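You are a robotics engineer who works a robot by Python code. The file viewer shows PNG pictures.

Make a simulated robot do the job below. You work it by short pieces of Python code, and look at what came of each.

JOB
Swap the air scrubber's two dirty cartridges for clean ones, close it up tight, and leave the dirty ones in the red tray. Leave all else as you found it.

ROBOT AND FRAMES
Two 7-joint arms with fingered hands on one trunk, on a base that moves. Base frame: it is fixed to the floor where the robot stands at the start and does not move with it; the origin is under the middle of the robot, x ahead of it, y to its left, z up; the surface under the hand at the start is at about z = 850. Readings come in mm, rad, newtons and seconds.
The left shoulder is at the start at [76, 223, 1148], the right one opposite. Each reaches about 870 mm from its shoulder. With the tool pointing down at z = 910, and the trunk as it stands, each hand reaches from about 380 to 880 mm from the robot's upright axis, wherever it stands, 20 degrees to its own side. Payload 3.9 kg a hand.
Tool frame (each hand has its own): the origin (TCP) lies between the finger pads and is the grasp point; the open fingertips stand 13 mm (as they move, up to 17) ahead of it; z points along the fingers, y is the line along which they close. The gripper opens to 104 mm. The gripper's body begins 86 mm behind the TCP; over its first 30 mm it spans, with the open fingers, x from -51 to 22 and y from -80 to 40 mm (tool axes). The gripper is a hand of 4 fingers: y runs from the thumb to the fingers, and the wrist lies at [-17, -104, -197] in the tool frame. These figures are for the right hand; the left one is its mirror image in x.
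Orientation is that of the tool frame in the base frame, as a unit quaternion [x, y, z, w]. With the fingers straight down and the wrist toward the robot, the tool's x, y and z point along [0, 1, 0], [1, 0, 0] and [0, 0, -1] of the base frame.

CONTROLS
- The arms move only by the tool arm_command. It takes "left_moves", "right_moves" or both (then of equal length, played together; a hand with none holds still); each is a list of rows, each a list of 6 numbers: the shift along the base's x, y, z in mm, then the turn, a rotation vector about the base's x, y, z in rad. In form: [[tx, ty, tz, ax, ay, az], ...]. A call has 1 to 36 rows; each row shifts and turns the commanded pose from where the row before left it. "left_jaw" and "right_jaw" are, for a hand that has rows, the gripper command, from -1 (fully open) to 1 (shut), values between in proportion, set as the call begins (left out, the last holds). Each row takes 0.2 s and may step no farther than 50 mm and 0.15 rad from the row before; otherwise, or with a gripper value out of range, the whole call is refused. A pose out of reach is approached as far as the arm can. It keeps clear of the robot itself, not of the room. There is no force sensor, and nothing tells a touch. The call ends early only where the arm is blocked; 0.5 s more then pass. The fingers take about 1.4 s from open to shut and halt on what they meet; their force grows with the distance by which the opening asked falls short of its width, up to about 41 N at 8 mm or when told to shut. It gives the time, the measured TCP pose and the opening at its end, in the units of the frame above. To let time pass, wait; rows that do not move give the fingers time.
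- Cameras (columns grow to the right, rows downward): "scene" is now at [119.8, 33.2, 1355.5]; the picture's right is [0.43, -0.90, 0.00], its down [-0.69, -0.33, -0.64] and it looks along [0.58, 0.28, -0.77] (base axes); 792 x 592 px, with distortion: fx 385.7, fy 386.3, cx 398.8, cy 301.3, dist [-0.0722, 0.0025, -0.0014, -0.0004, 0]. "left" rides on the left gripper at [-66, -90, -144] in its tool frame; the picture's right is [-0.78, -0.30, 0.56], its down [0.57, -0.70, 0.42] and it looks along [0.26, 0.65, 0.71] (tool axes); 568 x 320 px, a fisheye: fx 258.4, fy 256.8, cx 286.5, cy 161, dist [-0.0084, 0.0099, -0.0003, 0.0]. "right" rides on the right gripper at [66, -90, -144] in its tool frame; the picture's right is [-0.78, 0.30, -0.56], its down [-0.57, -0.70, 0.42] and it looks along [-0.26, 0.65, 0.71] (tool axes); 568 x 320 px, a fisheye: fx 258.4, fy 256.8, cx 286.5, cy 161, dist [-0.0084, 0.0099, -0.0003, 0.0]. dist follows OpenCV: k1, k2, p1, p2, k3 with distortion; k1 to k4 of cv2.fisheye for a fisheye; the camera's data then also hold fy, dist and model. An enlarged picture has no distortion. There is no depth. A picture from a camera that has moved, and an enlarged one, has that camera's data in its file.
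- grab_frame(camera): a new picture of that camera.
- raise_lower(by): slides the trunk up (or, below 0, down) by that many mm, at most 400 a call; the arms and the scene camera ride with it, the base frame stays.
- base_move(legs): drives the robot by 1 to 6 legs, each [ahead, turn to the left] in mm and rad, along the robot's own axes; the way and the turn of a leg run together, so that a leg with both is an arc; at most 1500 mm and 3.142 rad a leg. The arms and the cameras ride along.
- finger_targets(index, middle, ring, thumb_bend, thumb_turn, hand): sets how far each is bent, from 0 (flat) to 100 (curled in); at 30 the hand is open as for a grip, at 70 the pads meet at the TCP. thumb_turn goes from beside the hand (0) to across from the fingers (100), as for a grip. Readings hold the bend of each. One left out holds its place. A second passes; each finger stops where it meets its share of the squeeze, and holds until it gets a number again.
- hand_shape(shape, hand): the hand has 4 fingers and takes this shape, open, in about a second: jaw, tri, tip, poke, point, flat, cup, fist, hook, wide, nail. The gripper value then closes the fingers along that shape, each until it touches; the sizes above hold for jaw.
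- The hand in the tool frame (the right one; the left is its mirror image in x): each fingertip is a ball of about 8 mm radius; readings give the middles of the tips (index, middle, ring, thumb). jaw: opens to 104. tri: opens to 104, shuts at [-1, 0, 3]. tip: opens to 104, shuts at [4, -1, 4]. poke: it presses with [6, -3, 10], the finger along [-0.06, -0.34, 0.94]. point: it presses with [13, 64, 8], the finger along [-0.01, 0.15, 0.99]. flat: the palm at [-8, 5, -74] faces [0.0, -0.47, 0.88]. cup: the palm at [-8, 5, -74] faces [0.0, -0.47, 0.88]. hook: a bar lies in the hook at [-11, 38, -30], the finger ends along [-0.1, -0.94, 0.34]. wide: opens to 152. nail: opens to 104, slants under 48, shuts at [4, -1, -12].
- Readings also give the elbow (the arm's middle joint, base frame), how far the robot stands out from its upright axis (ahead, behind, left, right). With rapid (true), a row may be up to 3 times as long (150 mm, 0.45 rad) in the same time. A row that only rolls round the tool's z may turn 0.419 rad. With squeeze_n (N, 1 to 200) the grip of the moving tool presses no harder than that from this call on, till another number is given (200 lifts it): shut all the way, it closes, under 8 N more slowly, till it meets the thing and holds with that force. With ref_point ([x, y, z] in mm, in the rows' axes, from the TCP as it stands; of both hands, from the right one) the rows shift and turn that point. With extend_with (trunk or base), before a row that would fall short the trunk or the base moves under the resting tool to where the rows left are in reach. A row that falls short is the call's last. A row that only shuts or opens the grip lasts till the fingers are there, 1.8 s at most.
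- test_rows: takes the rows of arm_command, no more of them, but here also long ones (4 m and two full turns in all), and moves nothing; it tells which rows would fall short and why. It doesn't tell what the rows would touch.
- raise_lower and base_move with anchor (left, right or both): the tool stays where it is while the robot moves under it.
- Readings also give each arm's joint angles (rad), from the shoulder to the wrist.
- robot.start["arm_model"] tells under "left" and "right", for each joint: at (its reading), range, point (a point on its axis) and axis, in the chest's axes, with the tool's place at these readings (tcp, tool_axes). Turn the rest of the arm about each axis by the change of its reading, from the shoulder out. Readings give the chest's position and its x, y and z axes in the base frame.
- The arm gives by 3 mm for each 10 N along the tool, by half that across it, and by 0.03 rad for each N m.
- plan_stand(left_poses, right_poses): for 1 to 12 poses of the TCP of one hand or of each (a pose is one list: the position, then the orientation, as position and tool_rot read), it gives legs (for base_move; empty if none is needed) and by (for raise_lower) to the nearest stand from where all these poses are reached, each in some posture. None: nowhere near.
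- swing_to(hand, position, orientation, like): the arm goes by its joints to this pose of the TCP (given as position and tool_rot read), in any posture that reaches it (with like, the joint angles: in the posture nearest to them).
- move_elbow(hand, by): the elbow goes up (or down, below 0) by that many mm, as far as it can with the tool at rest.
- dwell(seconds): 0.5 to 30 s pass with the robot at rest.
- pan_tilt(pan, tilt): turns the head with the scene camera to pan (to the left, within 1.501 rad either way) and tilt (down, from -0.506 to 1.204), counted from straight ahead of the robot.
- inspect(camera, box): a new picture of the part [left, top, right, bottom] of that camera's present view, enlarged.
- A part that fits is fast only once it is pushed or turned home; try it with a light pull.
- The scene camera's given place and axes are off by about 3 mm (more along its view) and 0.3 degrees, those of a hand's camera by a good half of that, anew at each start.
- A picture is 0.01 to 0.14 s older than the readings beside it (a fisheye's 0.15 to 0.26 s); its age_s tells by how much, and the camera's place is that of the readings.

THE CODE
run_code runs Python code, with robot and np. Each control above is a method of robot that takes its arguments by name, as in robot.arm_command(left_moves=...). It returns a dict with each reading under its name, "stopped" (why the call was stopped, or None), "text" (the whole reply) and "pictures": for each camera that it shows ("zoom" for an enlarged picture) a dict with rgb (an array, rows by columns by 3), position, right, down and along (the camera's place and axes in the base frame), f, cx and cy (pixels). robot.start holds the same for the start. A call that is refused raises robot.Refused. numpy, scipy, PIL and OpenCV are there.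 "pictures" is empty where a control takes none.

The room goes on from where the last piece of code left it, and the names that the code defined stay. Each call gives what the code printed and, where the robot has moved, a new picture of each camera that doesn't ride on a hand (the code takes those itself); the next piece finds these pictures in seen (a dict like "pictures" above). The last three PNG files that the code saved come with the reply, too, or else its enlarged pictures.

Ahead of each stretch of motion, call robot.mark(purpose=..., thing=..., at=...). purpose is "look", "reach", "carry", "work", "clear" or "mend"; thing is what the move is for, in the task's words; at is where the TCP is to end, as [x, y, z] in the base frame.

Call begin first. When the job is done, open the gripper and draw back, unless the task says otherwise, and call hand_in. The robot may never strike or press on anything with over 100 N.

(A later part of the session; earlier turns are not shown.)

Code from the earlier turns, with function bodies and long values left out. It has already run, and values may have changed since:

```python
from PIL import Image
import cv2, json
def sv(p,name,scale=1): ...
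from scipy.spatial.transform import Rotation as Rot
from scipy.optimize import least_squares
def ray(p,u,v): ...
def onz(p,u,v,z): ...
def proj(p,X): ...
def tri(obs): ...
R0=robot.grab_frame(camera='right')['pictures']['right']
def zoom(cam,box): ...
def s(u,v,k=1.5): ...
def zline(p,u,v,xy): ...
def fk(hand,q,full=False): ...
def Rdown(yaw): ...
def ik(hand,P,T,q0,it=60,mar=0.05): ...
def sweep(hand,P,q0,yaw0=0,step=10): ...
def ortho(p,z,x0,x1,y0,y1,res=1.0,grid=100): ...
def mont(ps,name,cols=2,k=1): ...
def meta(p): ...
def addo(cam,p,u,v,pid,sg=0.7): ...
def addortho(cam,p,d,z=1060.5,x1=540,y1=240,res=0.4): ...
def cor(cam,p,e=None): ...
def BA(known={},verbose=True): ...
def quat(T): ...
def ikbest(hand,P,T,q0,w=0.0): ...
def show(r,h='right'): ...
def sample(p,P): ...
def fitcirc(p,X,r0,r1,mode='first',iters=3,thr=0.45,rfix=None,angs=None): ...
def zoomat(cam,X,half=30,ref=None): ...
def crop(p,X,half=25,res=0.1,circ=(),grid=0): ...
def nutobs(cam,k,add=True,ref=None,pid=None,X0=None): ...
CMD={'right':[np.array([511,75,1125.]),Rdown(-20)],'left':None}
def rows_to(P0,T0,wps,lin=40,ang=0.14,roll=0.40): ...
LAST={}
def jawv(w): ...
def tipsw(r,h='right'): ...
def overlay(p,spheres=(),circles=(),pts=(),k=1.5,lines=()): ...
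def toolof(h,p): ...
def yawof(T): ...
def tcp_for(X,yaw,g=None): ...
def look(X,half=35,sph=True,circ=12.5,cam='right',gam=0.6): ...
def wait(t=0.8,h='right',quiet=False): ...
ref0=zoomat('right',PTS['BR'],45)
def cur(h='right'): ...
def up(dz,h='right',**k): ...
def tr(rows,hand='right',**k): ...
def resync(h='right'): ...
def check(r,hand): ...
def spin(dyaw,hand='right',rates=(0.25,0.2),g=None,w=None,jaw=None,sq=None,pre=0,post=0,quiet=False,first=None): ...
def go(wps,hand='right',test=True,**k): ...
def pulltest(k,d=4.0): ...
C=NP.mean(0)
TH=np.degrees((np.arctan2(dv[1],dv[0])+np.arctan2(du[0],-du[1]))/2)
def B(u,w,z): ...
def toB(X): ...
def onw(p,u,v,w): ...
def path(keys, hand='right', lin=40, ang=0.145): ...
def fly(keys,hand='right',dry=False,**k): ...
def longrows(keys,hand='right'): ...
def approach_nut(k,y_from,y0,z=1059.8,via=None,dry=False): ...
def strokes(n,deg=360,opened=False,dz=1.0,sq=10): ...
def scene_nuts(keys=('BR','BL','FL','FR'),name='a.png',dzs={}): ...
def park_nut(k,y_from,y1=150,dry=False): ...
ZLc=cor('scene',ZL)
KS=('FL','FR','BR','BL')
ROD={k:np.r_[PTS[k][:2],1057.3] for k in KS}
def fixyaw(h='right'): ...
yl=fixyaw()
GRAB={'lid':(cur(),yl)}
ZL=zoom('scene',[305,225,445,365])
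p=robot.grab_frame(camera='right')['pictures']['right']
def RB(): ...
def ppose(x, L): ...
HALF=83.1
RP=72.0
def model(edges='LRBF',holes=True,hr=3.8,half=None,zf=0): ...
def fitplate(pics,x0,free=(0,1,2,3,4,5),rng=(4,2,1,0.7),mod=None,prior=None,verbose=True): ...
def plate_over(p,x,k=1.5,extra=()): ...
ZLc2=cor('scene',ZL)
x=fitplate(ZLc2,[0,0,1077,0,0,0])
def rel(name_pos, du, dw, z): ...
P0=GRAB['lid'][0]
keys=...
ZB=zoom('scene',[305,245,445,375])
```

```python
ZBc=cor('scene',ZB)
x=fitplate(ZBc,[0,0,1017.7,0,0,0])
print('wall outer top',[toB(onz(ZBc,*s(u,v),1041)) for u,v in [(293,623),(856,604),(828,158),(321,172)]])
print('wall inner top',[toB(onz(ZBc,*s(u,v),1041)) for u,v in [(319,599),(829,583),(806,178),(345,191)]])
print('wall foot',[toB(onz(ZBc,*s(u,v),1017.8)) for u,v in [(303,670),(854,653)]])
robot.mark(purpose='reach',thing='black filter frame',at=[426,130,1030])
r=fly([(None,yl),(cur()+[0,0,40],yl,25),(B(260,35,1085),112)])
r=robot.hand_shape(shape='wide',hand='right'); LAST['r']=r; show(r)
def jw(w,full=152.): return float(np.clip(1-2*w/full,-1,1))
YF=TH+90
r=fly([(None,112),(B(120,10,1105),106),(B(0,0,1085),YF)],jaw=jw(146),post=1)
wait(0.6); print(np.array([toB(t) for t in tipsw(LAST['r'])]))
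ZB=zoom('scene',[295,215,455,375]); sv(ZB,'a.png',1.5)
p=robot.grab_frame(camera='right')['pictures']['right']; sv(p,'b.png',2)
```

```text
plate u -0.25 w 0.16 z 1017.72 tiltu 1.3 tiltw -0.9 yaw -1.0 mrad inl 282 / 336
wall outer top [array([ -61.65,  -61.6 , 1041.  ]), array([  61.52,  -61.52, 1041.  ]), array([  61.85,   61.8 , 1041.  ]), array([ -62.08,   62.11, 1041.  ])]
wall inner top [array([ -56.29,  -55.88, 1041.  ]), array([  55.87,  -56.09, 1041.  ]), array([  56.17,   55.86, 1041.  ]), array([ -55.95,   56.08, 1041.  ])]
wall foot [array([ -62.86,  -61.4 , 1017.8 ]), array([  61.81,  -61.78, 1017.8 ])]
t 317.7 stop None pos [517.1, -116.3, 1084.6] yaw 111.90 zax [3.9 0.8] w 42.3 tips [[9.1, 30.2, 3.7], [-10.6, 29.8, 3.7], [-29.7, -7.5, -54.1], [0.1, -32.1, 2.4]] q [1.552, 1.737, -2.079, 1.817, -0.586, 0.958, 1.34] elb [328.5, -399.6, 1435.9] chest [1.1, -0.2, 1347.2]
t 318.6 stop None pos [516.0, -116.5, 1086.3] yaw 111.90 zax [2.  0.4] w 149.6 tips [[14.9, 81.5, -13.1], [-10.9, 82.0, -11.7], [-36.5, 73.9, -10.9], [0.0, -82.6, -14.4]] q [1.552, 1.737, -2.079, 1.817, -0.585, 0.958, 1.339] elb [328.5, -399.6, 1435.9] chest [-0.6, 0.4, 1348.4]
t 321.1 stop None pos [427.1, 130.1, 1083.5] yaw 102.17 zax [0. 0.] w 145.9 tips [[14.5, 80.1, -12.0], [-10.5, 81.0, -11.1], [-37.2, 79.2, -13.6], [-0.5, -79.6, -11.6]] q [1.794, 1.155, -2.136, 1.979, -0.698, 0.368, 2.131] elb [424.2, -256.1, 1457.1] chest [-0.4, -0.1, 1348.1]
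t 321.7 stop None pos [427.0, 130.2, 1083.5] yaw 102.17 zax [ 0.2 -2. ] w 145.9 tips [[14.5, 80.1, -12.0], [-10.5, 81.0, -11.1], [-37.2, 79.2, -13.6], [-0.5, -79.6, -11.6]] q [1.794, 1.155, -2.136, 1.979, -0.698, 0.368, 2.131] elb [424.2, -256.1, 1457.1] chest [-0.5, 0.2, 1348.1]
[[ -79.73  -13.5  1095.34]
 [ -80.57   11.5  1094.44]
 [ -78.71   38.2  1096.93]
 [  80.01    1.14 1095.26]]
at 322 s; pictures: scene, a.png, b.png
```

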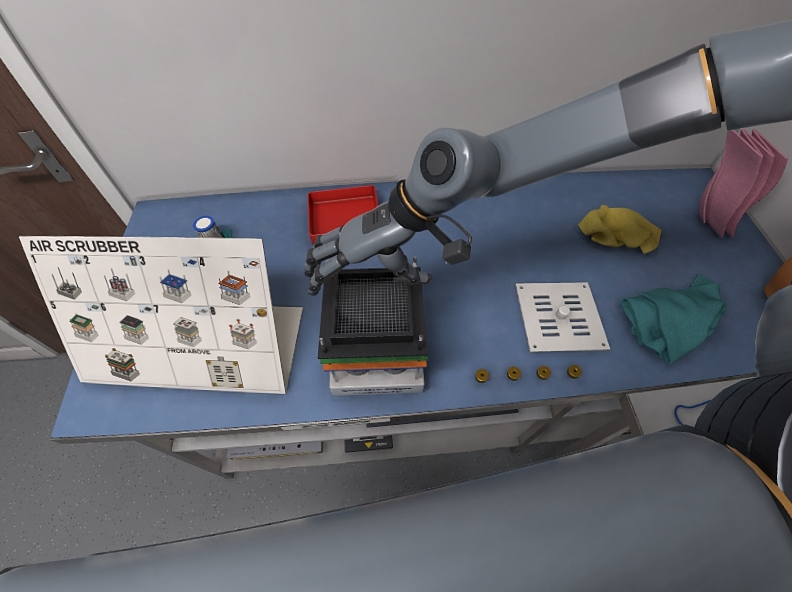

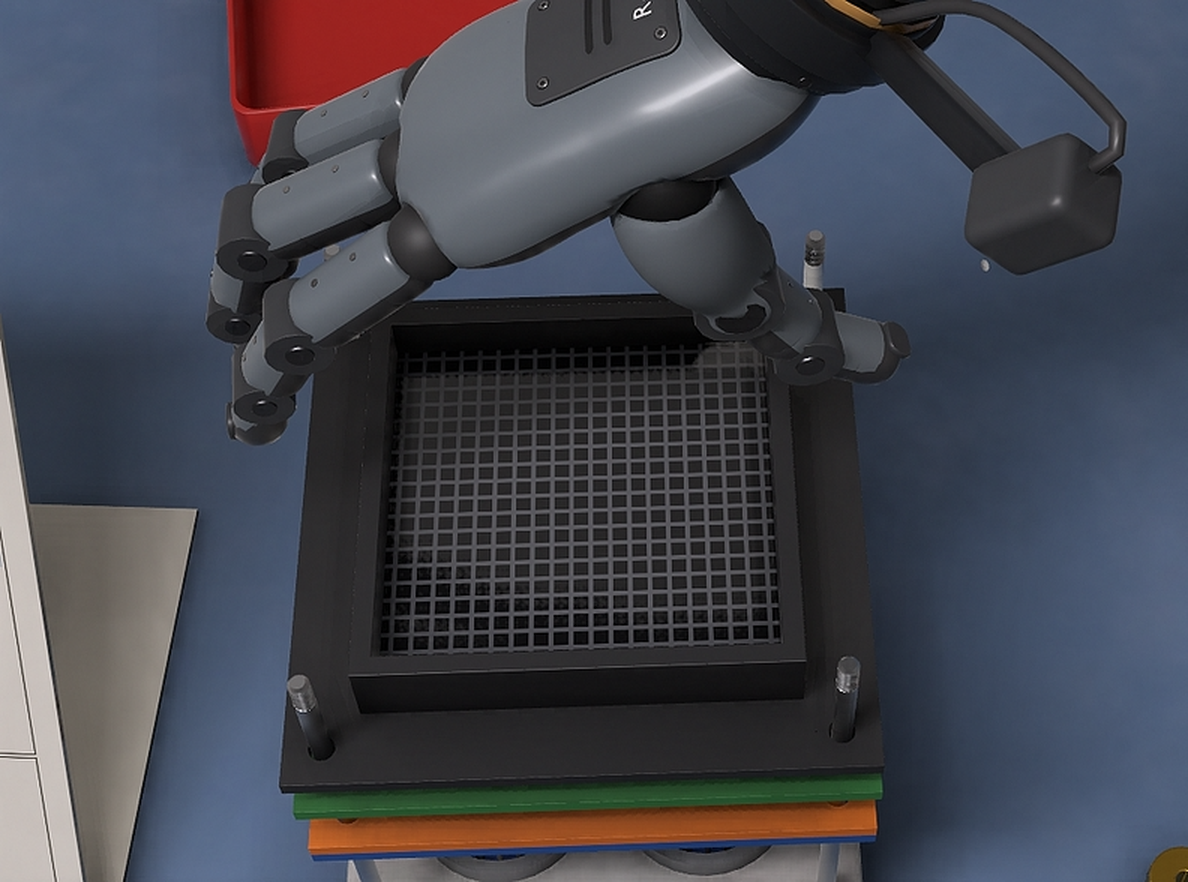

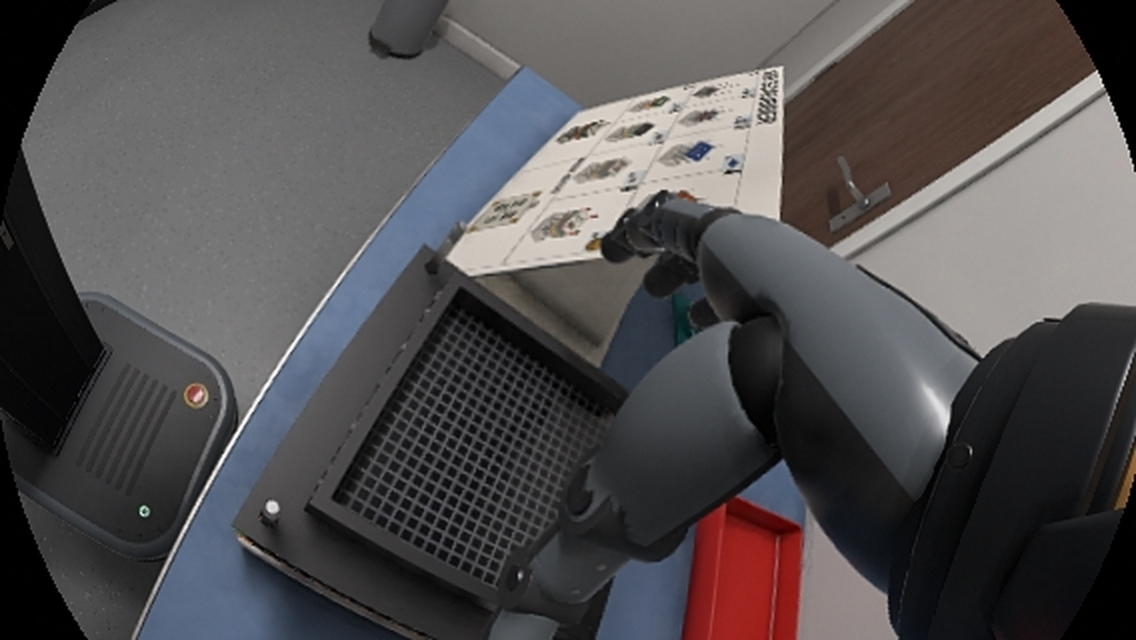

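```python
ZWc=cor('scene',ZB); b0=toB(cur())
def toolyz(p,u,v,w,b0): 
    X=onw(p,*s(u,v),w); return np.round([-(X[0]-b0[0]),b0[2]-X[2]],1)
for n,u,v,w in [('idx MCP',420,247,-12),('idx PIP',293,355,-22),('idx DIP',262,407,-22),('idx tip',255,420,-13.5),('mid PIP',253,260,2),('mid DIP',236,325,2),('th MCP',740,318,-10),('th IP',812,360,-9),('th tip',868,350,0),('th base',668,195,0)]:
    print(n,toolyz(ZWc,u,v,w,b0))
print(LAST['r']['right_bend'])
sv(zoomat('scene',B(62,0,1105),50),'a.png',1.3); sv(zoomat('scene',B(-70,-5,1115),55),'b.png',1.3)
print('grid depth',onw(ZBc,*s(803,213),56))
```

```text
idx MCP [ 30.2 -75.9]
idx PIP [ 64.  -48.3]
idx DIP [ 75.5 -26.6]
idx tip [81.3 -8.7]
mid PIP [ 74.3 -55.6]
mid DIP [ 83.6 -29.4]
th MCP [-45.4 -41.9]
th IP [-64.2 -21.6]
th tip [-79.9 -12.9]
th base [-28.4 -77.9]
[16.0, 18.0, 15.0, 0.0, 96.0]
grid depth [  55.67   56.   1026.53]
at 322 s; pictures: a.png, b.png
```

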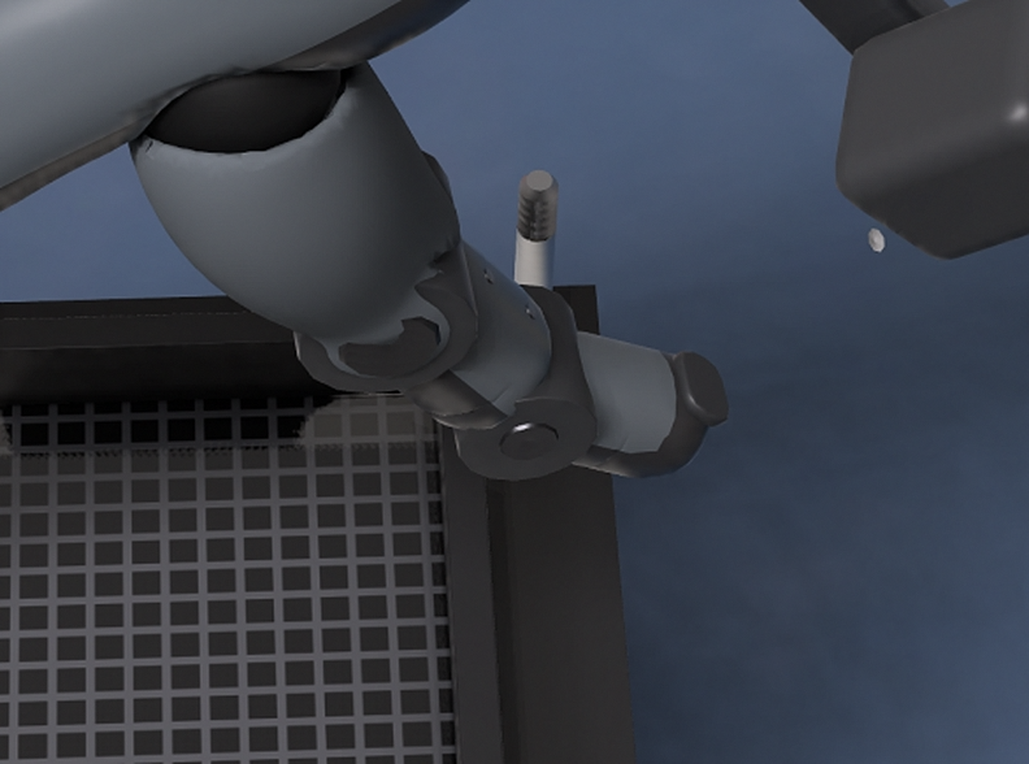

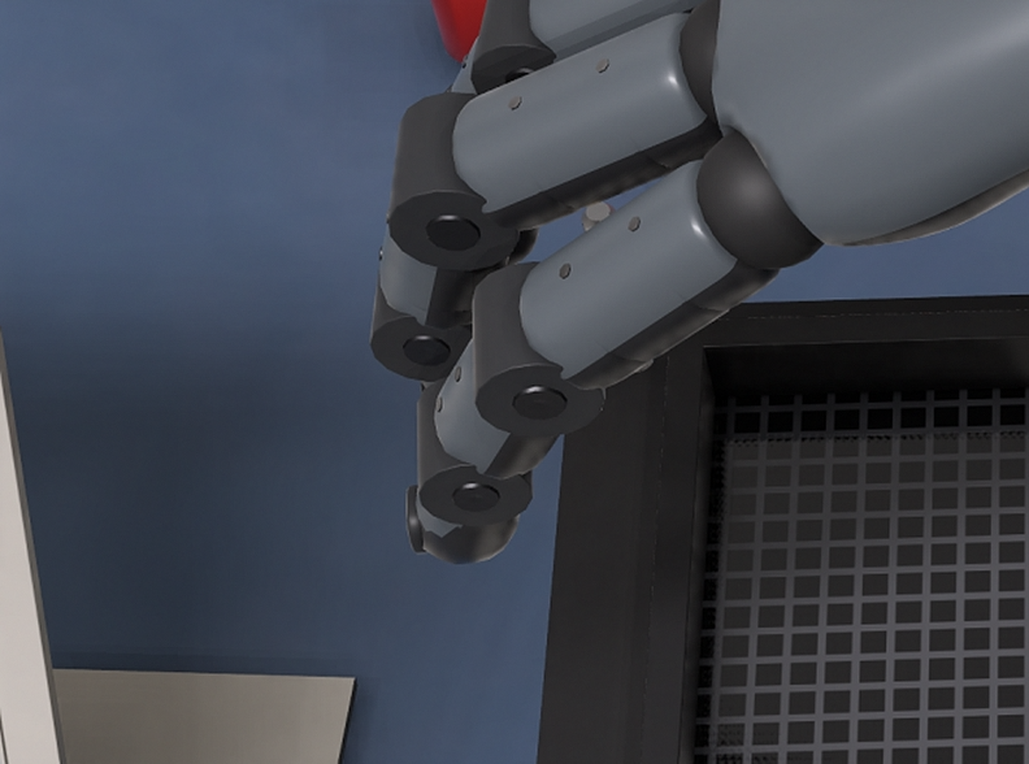

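```python
def ontoolx(p,u,v,x,h='right'):
    P,T=toolof(h,p); o,d=ray(cor(h,p),u,v); o=T.T@(o-P); d=T.T@d; return (o+d*(x-o[0])/d[0])
print('bend30 MCP',ontoolx(R0,583/2,497/2,11),'IP',ontoolx(R0,520/2,548/2,9),'tip',ontoolx(R0,508/2,588/2,0))
zl=zoom('left',[200,90,380,320]); sv(zl,'a.png',1.6)
zl=cor('left',zl)
P,T=toolof('left',zl)
im=overlay(zl,[(T@np.array(t)+P,8) for t in LAST['r']['left_fingertips']],k=1.6); Image.fromarray(im).save('a.png')
print('bend57 IP',ontoolx(ref0,*s(303,621),9),'MCP',ontoolx(ref0,*s(440,600),11))
```

```text
bend30 MCP [ 11.   -43.69 -44.2 ] IP [  9.   -54.26 -16.73] tip [  0.   -62.84   0.49]
bend57 IP [  9.   -35.25 -17.61] MCP [ 11.   -39.8  -44.12]
at 322 s; pictures: a.png
```

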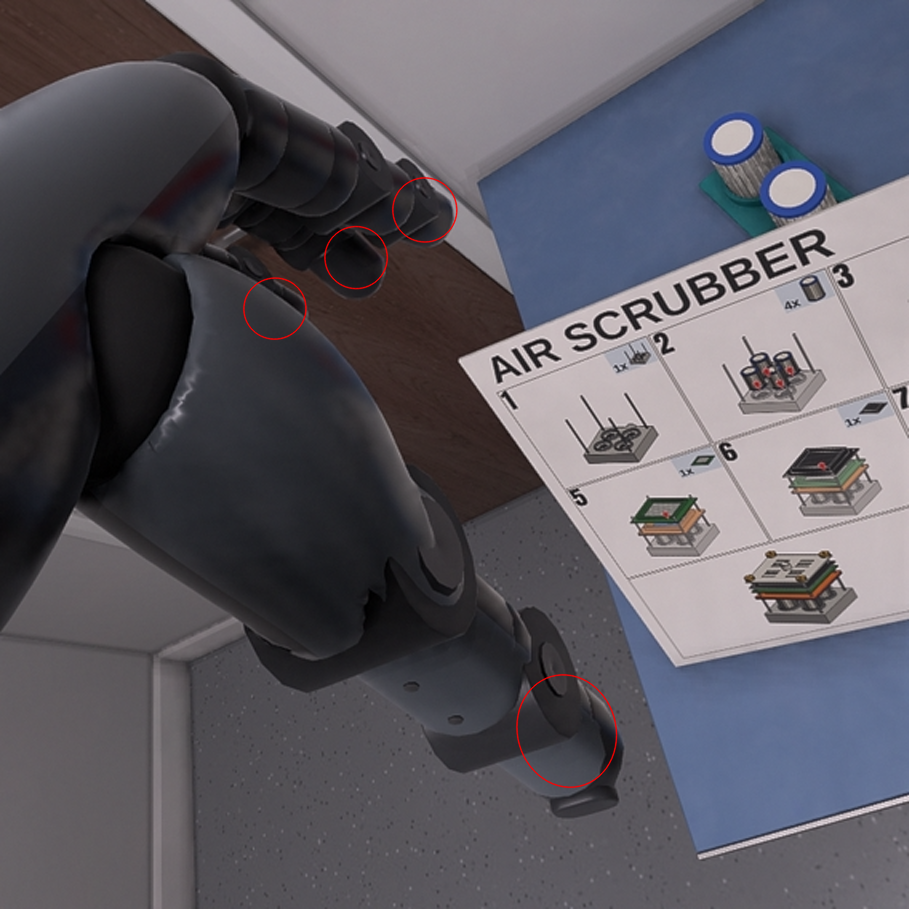

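```python
def ft(i,m,rg,t,quiet=False,hand='right'):
    r=robot.finger_targets(index=i,middle=m,ring=rg,thumb_bend=t,hand=hand); LAST['r']=r
    if not quiet: print('t',r['time_s'],'bend',r[hand+'_bend'],'w',r[hand+'_gripper_width'],'tips',r[hand+'_fingertips'],'pos',r[hand+'_position'])
    return r
r=ft(9,11,8,29)
r=wait(0.5); print(r['right_bend'])
sv(zoomat('scene',B(0,0,1105),110),'a.png',1.5)
```

```text
t 322.9 bend [9.0, 18.0, 11.0, 25.0, 96.0] w 134.5 tips [[14.7, 86.5, -13.5], [-11.0, 78.8, -2.9], [-37.3, 85.6, -12.9], [0.9, -61.1, 0.9]] pos [426.9, 130.5, 1083.5]
t 323.4 stop None pos [426.9, 130.5, 1083.5] yaw 102.17 zax [ 0.2 -2. ] w 134.6 tips [[14.7, 86.5, -13.5], [-10.7, 84.0, -4.2], [-37.5, 88.2, -14.9], [2.0, -61.5, -0.4]] q [1.794, 1.155, -2.136, 1.979, -0.698, 0.368, 2.131] elb [424.2, -256.1, 1457.1] chest [-0.5, 0.5, 1348.1]
[9.0, 15.0, 8.0, 28.0, 96.0]
at 323 s; pictures: scene, a.png
```

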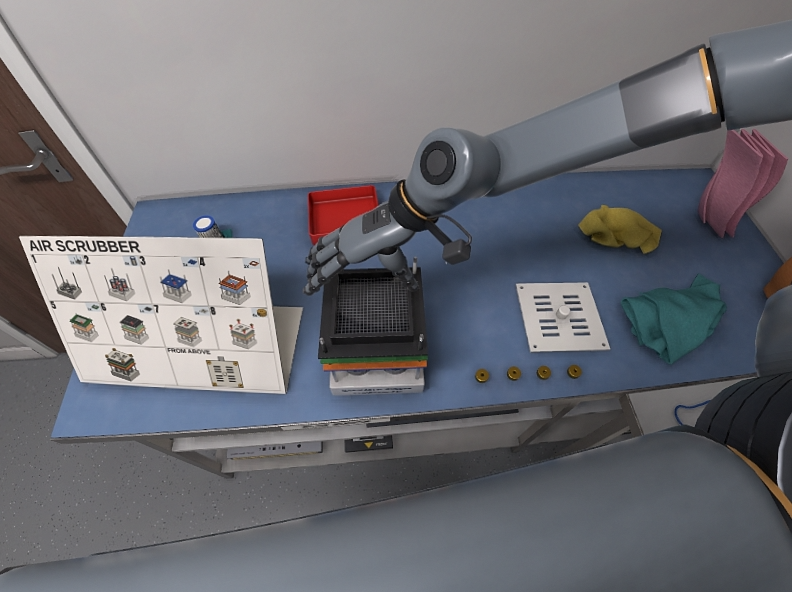

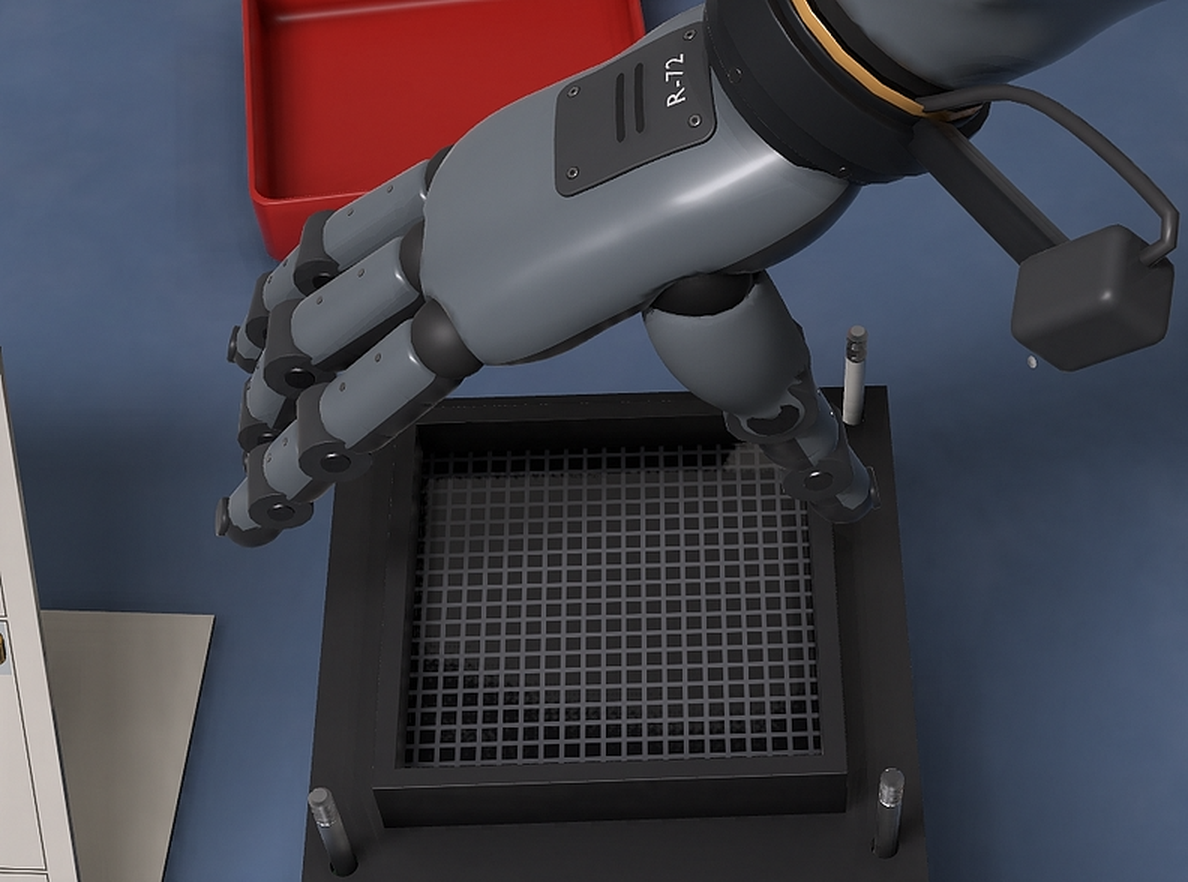

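```python
r=wait(0.5); print(r['right_bend'])
Zf=cor('scene',zoomat('scene',B(0,0,1105),110))
for n,u,v,w in [('idx MCP',447,343,-12),('idx PIP',335,462,-22),('idx DIP',280,512,-22),('idx tip',247,520,-13.5),('mid PIP',297,378,2),('mid DIP',260,438,2),('th MCP',772,418,-10),('th IP',820,480,-9)]:
    print(n,toolyz(Zf,u,v,w,b0))
print('bend30 idx (R0) DIP',ontoolx(R0,627/2,258/2,20),'PIP',ontoolx(R0,720/2,218/2,20))
sv(zoomat('scene',B(-70,-5,1115),55),'b.png',1.3)
```

```text
t 323.9 stop None pos [426.9, 130.5, 1083.5] yaw 102.17 zax [ 0.2 -2. ] w 134.7 tips [[14.7, 86.5, -13.5], [-11.5, 91.5, -5.3], [-37.5, 88.2, -14.9], [1.3, -62.7, -0.2]] q [1.794, 1.155, -2.136, 1.979, -0.698, 0.368, 2.131] elb [424.2, -256.1, 1457.1] chest [-0.6, 0.5, 1348.1]
[9.0, 11.0, 8.0, 28.0, 96.0]
idx MCP [ 30.1 -75.8]
idx PIP [ 59.7 -45.2]
idx DIP [ 76.2 -25.4]
idx tip [ 88.  -10.1]
mid PIP [ 70.1 -47. ]
mid DIP [ 83.5 -23.5]
th MCP [-43.7 -41.4]
th IP [-56.  -13.6]
bend30 idx (R0) DIP [ 20.    42.19 -39.75] PIP [ 20.    21.47 -85.97]
at 324 s; pictures: scene, b.png
```

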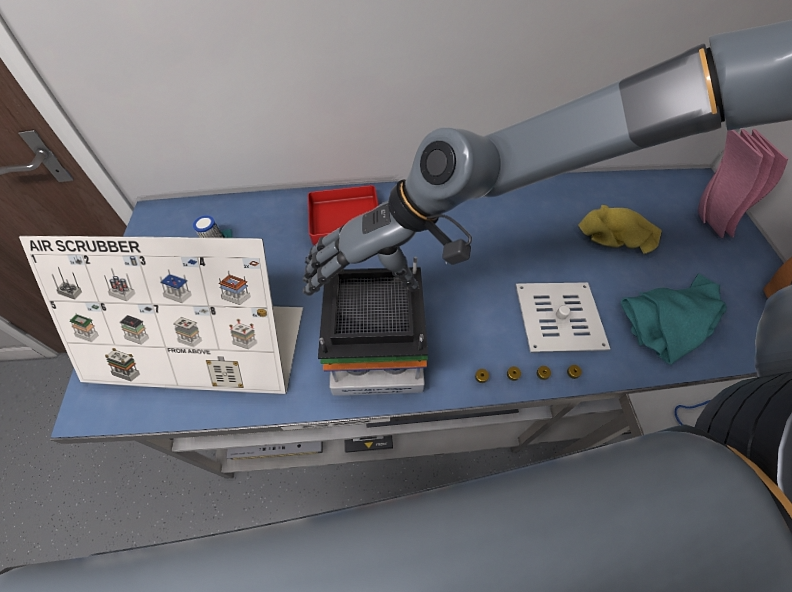

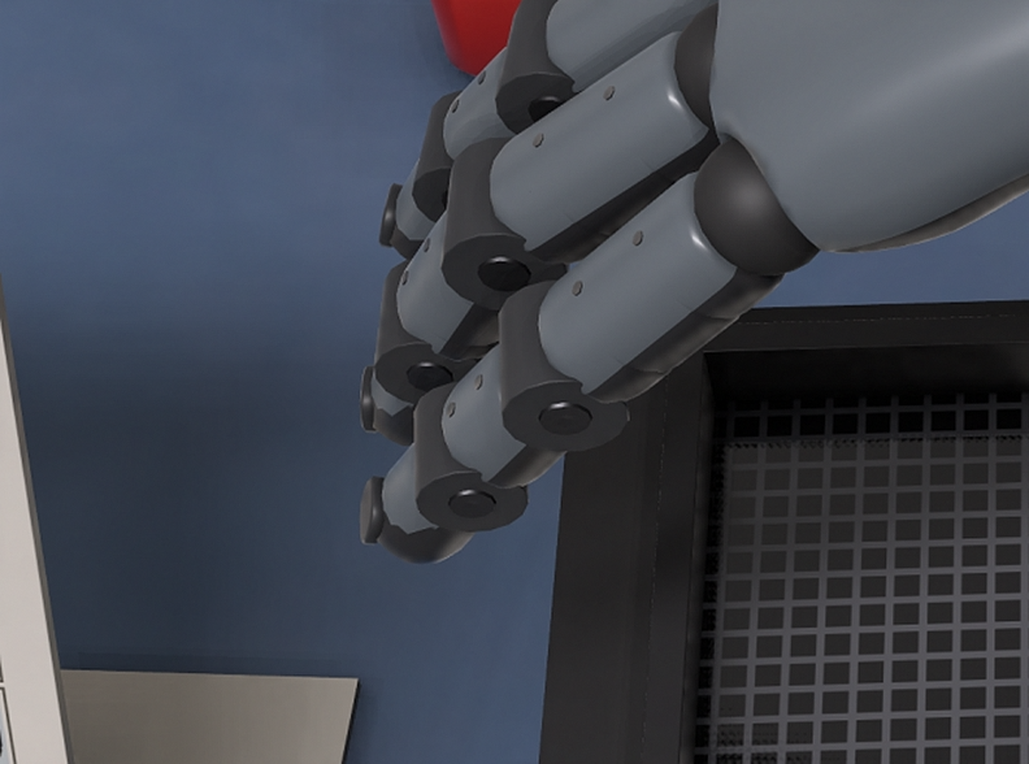

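```python
TG=Rdown(YF)@Rot.from_euler('x',2.5,degrees=True).as_matrix()
def frame_tcp(u,w,z): return B(u+10,w-2,z)
r=ft(9,12,8,21)
r=go([(frame_tcp(-0.2,0,1050),TG,20),(frame_tcp(-0.2,0,1033),TG,8)],post=1)
print(np.array([toB(t) for t in tipsw(r)]))
r=robot.arm_command(right_moves=[[0.]*6],squeeze_n=20)
r=ft(30,32,30,44)
r=wait(0.8); print(r['right_bend']); print(np.array([toB(t) for t in tipsw(r)]))
sv(zoomat('scene',B(0,0,1045),125),'a.png',1.5)
```

```text
t 324.7 bend [9.0, 12.0, 8.0, 28.0, 96.0] w 139.0 tips [[14.7, 86.5, -13.5], [-11.2, 88.9, -6.4], [-37.5, 88.2, -14.9], [1.4, -66.7, -0.9]] pos [426.9, 130.5, 1083.5]
t 326.0 stop None pos [427.2, 120.0, 1033.3] yaw 102.06 zax [  6.8 -45.5] w 139.7 tips [[14.7, 86.5, -13.5], [-11.2, 88.9, -6.4], [-37.5, 88.2, -14.9], [1.8, -68.3, -2.3]] q [1.723, 1.079, -2.182, 1.927, -0.73, 0.307, 2.115] elb [437.5, -242.5, 1441.1] chest [-0.3, 0.7, 1348.1]
[[ -76.65  -15.46 1042.85]
 [ -78.61   10.43 1035.58]
 [ -78.19   36.75 1044.02]
 [  78.55   -3.24 1038.74]]
t 327.8 bend [17.0, 20.0, 19.0, 8.0, 96.0] w 126.4 tips [[13.7, 76.2, -6.9], [-10.3, 74.4, 0.8], [-35.5, 74.8, -6.2], [1.9, -64.1, -0.3]] pos [426.0, 122.6, 1035.0]
t 328.6 stop None pos [426.0, 122.5, 1035.0] yaw 102.29 zax [  8.3 -39.3] w 126.4 tips [[13.7, 76.2, -6.9], [-10.3, 74.4, 0.8], [-35.5, 74.8, -6.2], [1.9, -64.1, -0.3]] q [1.717, 1.08, -2.173, 1.929, -0.726, 0.309, 2.108] elb [434.4, -243.9, 1441.6] chest [-0.7, 1.4, 1347.5]
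[16.0, 20.0, 19.0, 8.0, 96.0]
[[ -68.68  -15.48 1038.84]
 [ -66.57    8.52 1031.21]
 [ -67.24   33.72 1038.18]
 [  71.78   -3.71 1037.88]]
at 329 s; pictures: scene, a.png
```

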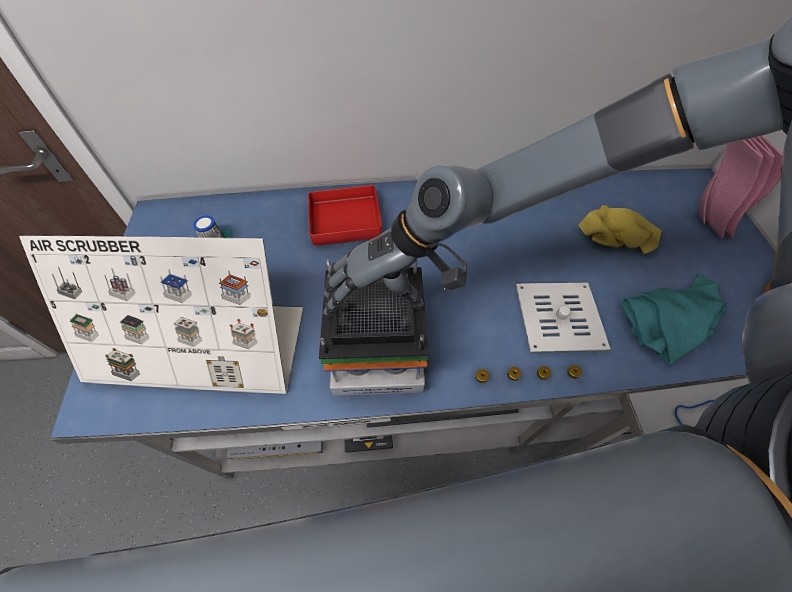

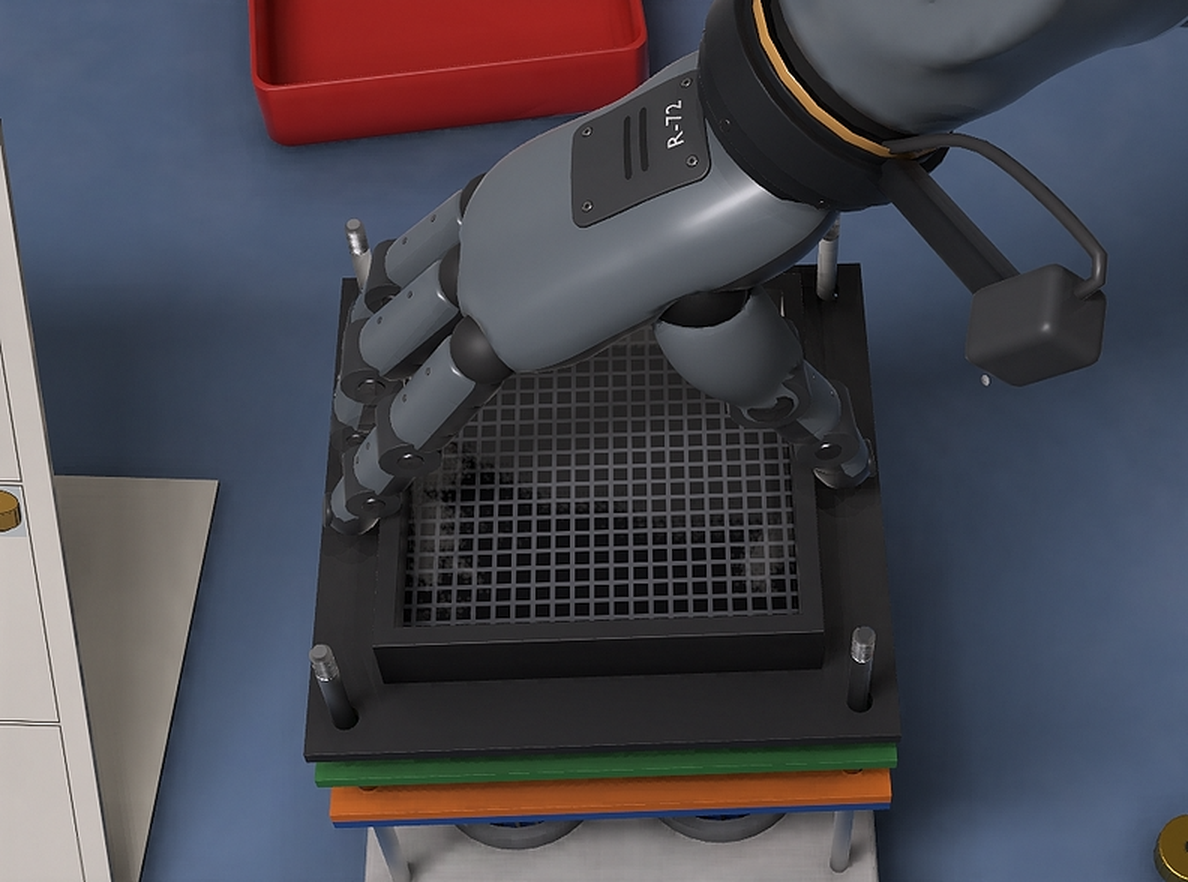

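```python
def platezoom(c,half=125): return cor('scene',zoomat('scene',c,half))
Zp=platezoom(B(0,0,1030)); x0=fitplate(Zp,[0,0,1017.7,0,0,0])
robot.mark(purpose='carry',thing='black filter frame to the bench',at=[540,-60,870])
b=toB(cur())
r=go([(B(b[0]-3,b[1],b[2]+1),None),(B(b[0]-3,b[1],b[2]+17),None,4)],post=1)
r=wait(0.5); print(r['right_bend'])
Zp=platezoom(B(0,0,1045)); x1=fitplate(Zp,[0,0,1032,0,0,0],rng=(6,3,1.5,0.7))
Image.fromarray(plate_over(Zp,x1)).save('a.png')
r=wait(1.5); Zp=platezoom(B(0,0,1045)); x2=fitplate(Zp,x1)
```

```text
plate u 0.44 w -0.19 z 1017.48 tiltu -0.1 tiltw -1.3 yaw -0.1 mrad inl 209 / 336
t 329.8 stop None pos [424.8, 126.5, 1048.6] yaw 102.41 zax [  7.6 -51.5] w 119.5 tips [[13.7, 73.1, -3.5], [-10.8, 70.9, 3.2], [-35.8, 69.9, -3.7], [3.2, -62.2, -0.2]] q [1.772, 1.084, -2.185, 1.943, -0.723, 0.332, 2.14] elb [431.3, -241.3, 1451.8] chest [0.6, 2.3, 1347.9]
t 330.3 stop None pos [424.8, 126.4, 1048.6] yaw 102.41 zax [  5.6 -51.7] w 118.8 tips [[13.7, 73.1, -3.5], [-10.8, 70.9, 3.2], [-35.8, 69.9, -3.7], [3.2, -60.8, -0.1]] q [1.77, 1.084, -2.185, 1.943, -0.723, 0.333, 2.14] elb [431.3, -241.3, 1451.8] chest [0.6, 2.2, 1347.9]
[21.0, 23.0, 23.0, 9.0, 96.0]
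plate u -0.91 w 1.45 z 1024.71 tiltu 28.2 tiltw -47.7 yaw 1.2 mrad inl 108 / 336
t 331.8 stop None pos [424.8, 126.4, 1048.6] yaw 102.41 zax [  5.6 -51.7] w 118.8 tips [[13.7, 73.1, -3.5], [-10.8, 70.9, 3.2], [-35.8, 69.9, -3.7], [3.2, -60.8, -0.1]] q [1.77, 1.084, -2.185, 1.941, -0.723, 0.333, 2.14] elb [431.3, -241.3, 1451.8] chest [0.6, 2.2, 1347.9]
plate u -0.71 w 2.44 z 1023.35 tiltu 16.2 tiltw -30.3 yaw 0.6 mrad inl 126 / 336
at 332 s; pictures: scene, a.png
```

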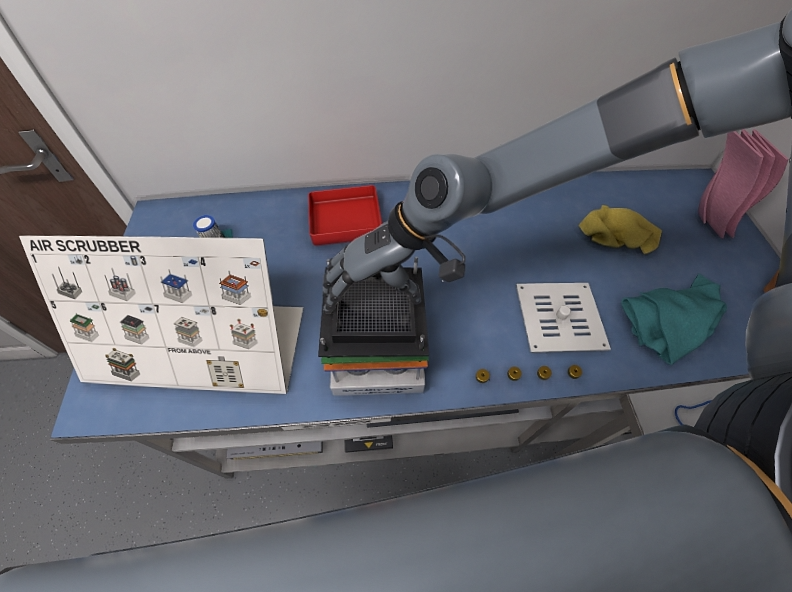

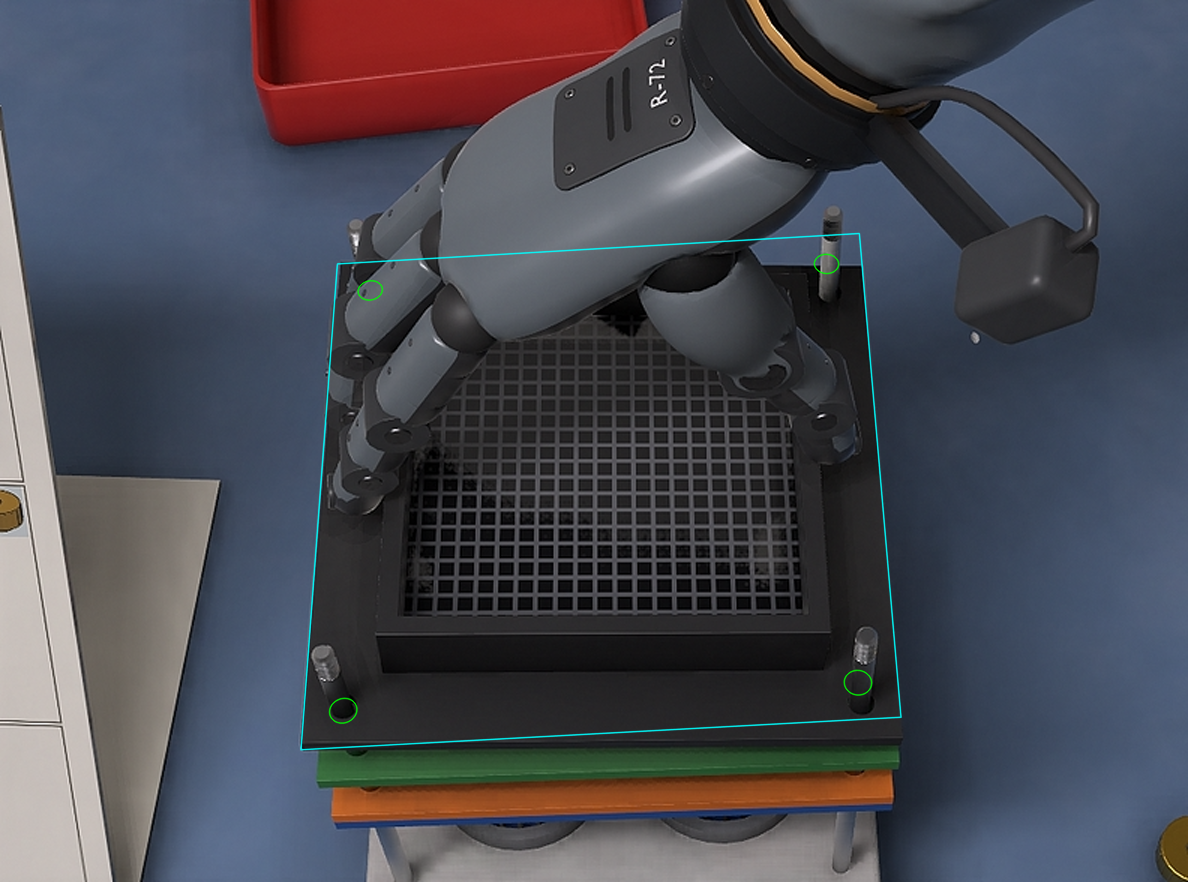

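```python
robot.mark(purpose='mend',thing='black filter frame, slipped from the grip',at=[427,123,1034])
r=robot.finger_targets(thumb_bend=15,hand='right'); LAST['r']=r
b=toB(cur())
r=go([(B(b[0]+1.5,b[1],b[2]-9),None,4)])
r=ft(9,12,8,15)
r=wait(0.5)
Zp=platezoom(B(0,0,1030)); x0=fitplate(Zp,[0,0,1017.7,0,0,0])
Image.fromarray(plate_over(Zp,x0,extra=[(ROD[k],2) for k in KS])).save('a.png')
sv(zoom('scene',[70,312,116,348]),'b.png',1.3)
sv(zoom('left',[308,224,348,252]),'c.png',1.6)
```

```text
t 334.2 stop None pos [424.2, 126.5, 1043.6] yaw 102.40 zax [  8.5 -41.3] w 130.4 tips [[13.7, 73.1, -3.5], [-10.7, 72.1, 2.5], [-36.8, 71.5, -4.3], [2.3, -72.2, -4.0]] q [1.742, 1.086, -2.176, 1.937, -0.723, 0.319, 2.119] elb [437.4, -242.5, 1445.8] chest [-0.4, 0.4, 1347.0]
t 335.5 bend [9.0, 12.0, 8.0, 21.0, 96.0] w 144.3 tips [[15.0, 85.5, -14.3], [-11.0, 87.3, -4.9], [-38.2, 87.6, -15.1], [2.3, -72.2, -4.0]] pos [425.3, 121.7, 1040.7]
t 336.0 stop None pos [425.2, 122.0, 1040.7] yaw 102.18 zax [  7.1 -47.5] w 144.3 tips [[15.0, 85.5, -14.3], [-11.3, 89.2, -5.8], [-38.2, 87.6, -15.1], [2.3, -72.2, -4.0]] q [1.747, 1.086, -2.185, 1.937, -0.726, 0.318, 2.126] elb [436.0, -244.0, 1446.0] chest [0.3, 0.2, 1347.1]
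plate u 0.55 w -0.43 z 1017.54 tiltu 0.6 tiltw -2.5 yaw -0.4 mrad inl 183 / 336
at 336 s; pictures: scene, a.png, b.png, c.png
```

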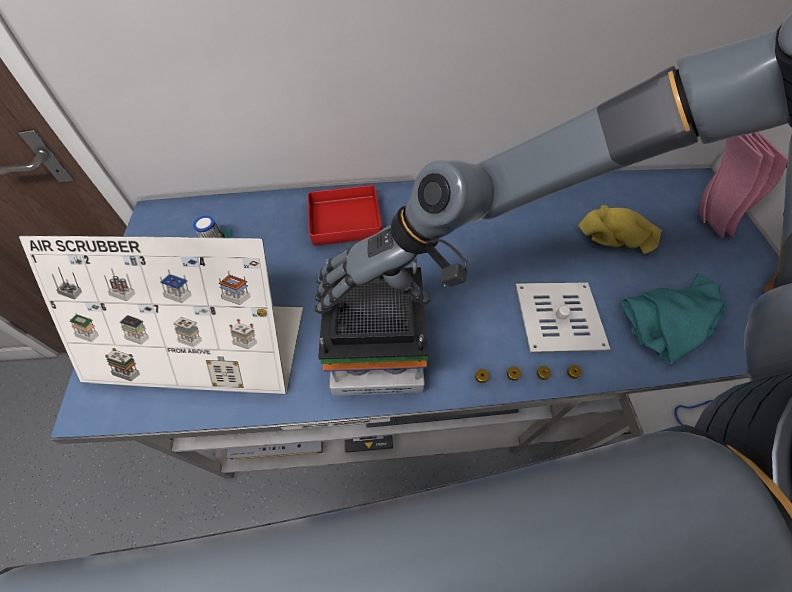

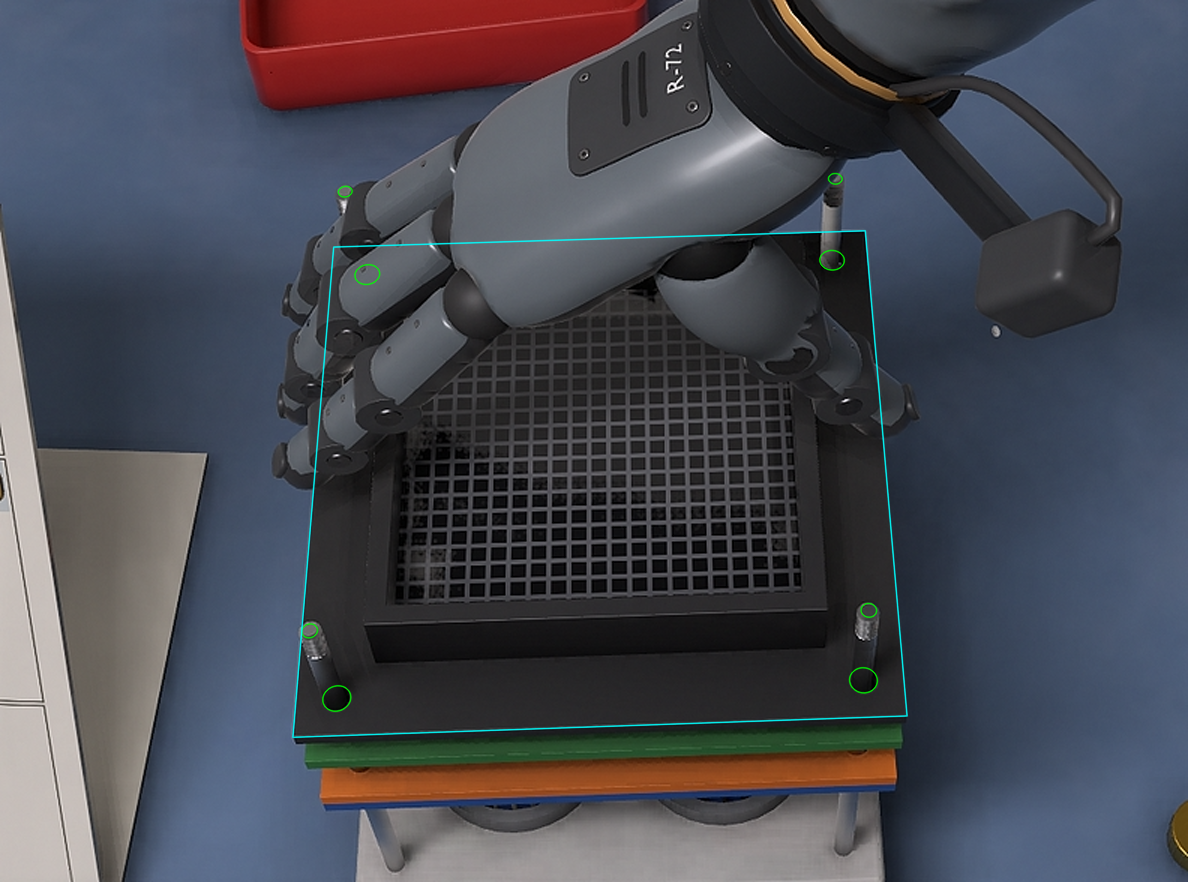

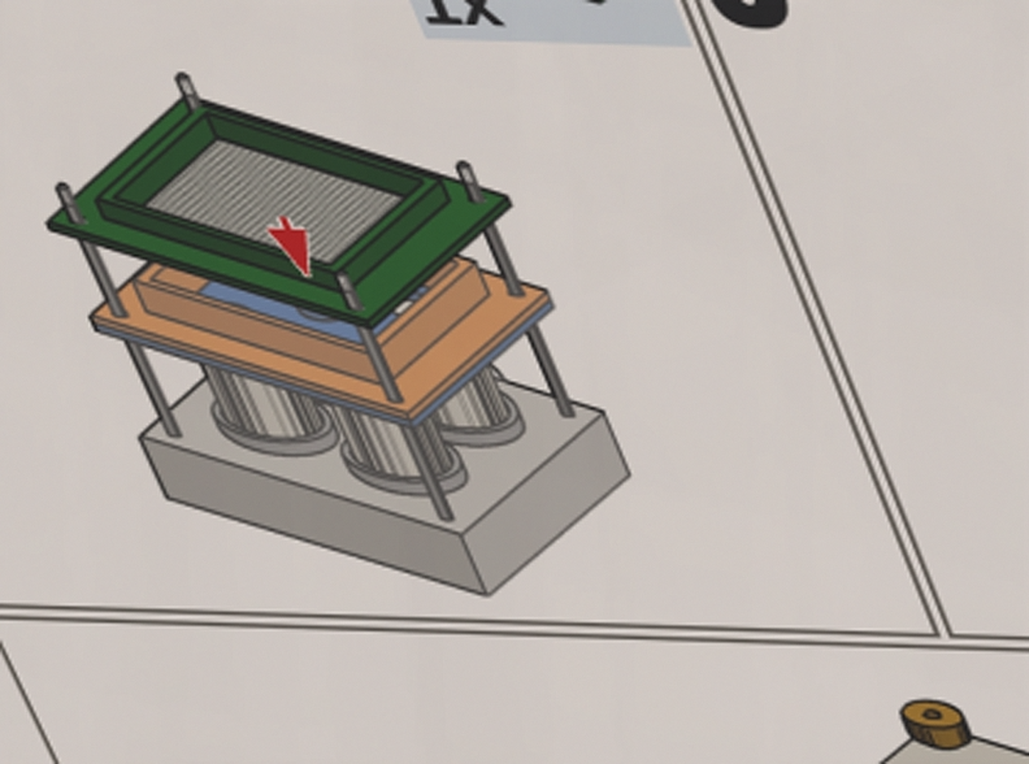

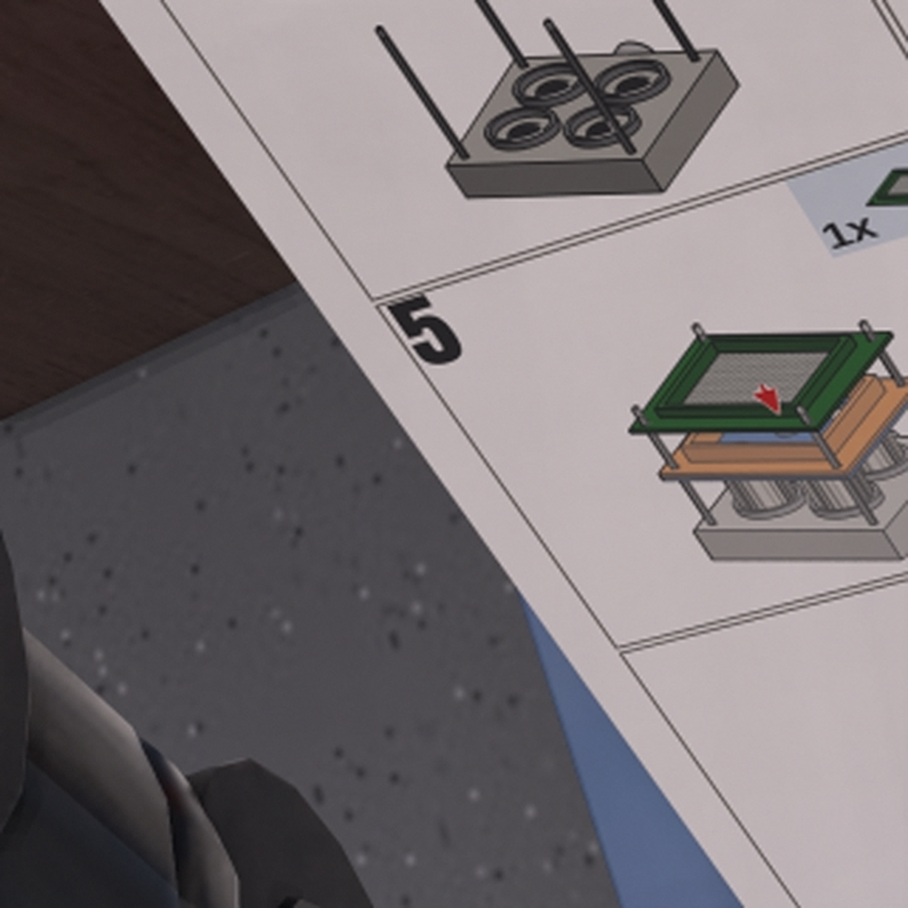

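```python
robot.mark(purpose='reach',thing='black filter frame',at=[427,122,1038])
TI=Rdown(YF)@Rot.from_euler('y',3.5,degrees=True).as_matrix()
def in_tcp(u,w,z): return B(u+8,w,z)
r=go([(in_tcp(0.5,-0.4,1060),TI,12)])
r=ft(36,46,36,49)
r=wait(0.8); print(r['right_bend']); print(np.array([toB(t) for t in tipsw(r)]))
sv(zoomat('scene',B(0,0,1060),110),'a.png',1.5)
```

```text
t 336.9 stop None pos [428.8, 123.0, 1059.6] yaw 102.06 zax [-60.8 -14.5] w 144.7 tips [[15.0, 86.2, -13.3], [-10.4, 88.8, -5.2], [-38.2, 87.6, -15.1], [2.3, -72.2, -4.0]] q [1.695, 1.145, -2.105, 1.93, -0.654, 0.405, 2.059] elb [430.0, -260.4, 1440.5] chest [0.2, 0.4, 1347.1]
t 338.2 bend [31.0, 35.0, 33.0, 37.0, 96.0] w 92.2 tips [[11.9, 57.2, 3.7], [-10.6, 50.9, 7.8], [-33.2, 55.2, 0.9], [3.9, -50.5, 3.1]] pos [428.9, 123.1, 1059.5]
t 339.0 stop None pos [428.9, 123.0, 1059.5] yaw 102.07 zax [-60.6 -16.4] w 80.1 tips [[11.9, 57.2, 3.7], [-11.2, 42.6, 6.2], [-34.2, 51.4, -0.2], [5.4, -37.9, 4.0]] q [1.695, 1.145, -2.105, 1.93, -0.654, 0.405, 2.059] elb [430.0, -260.4, 1440.5] chest [0.2, 0.4, 1347.1]
[31.0, 42.0, 36.0, 45.0, 96.0]
[[ -49.37  -10.73 1056.36]
 [ -34.66   12.11 1052.46]
 [ -43.38   35.5  1057.38]
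 [  45.76   -4.65 1055.98]]
at 339 s; pictures: scene, a.png
```

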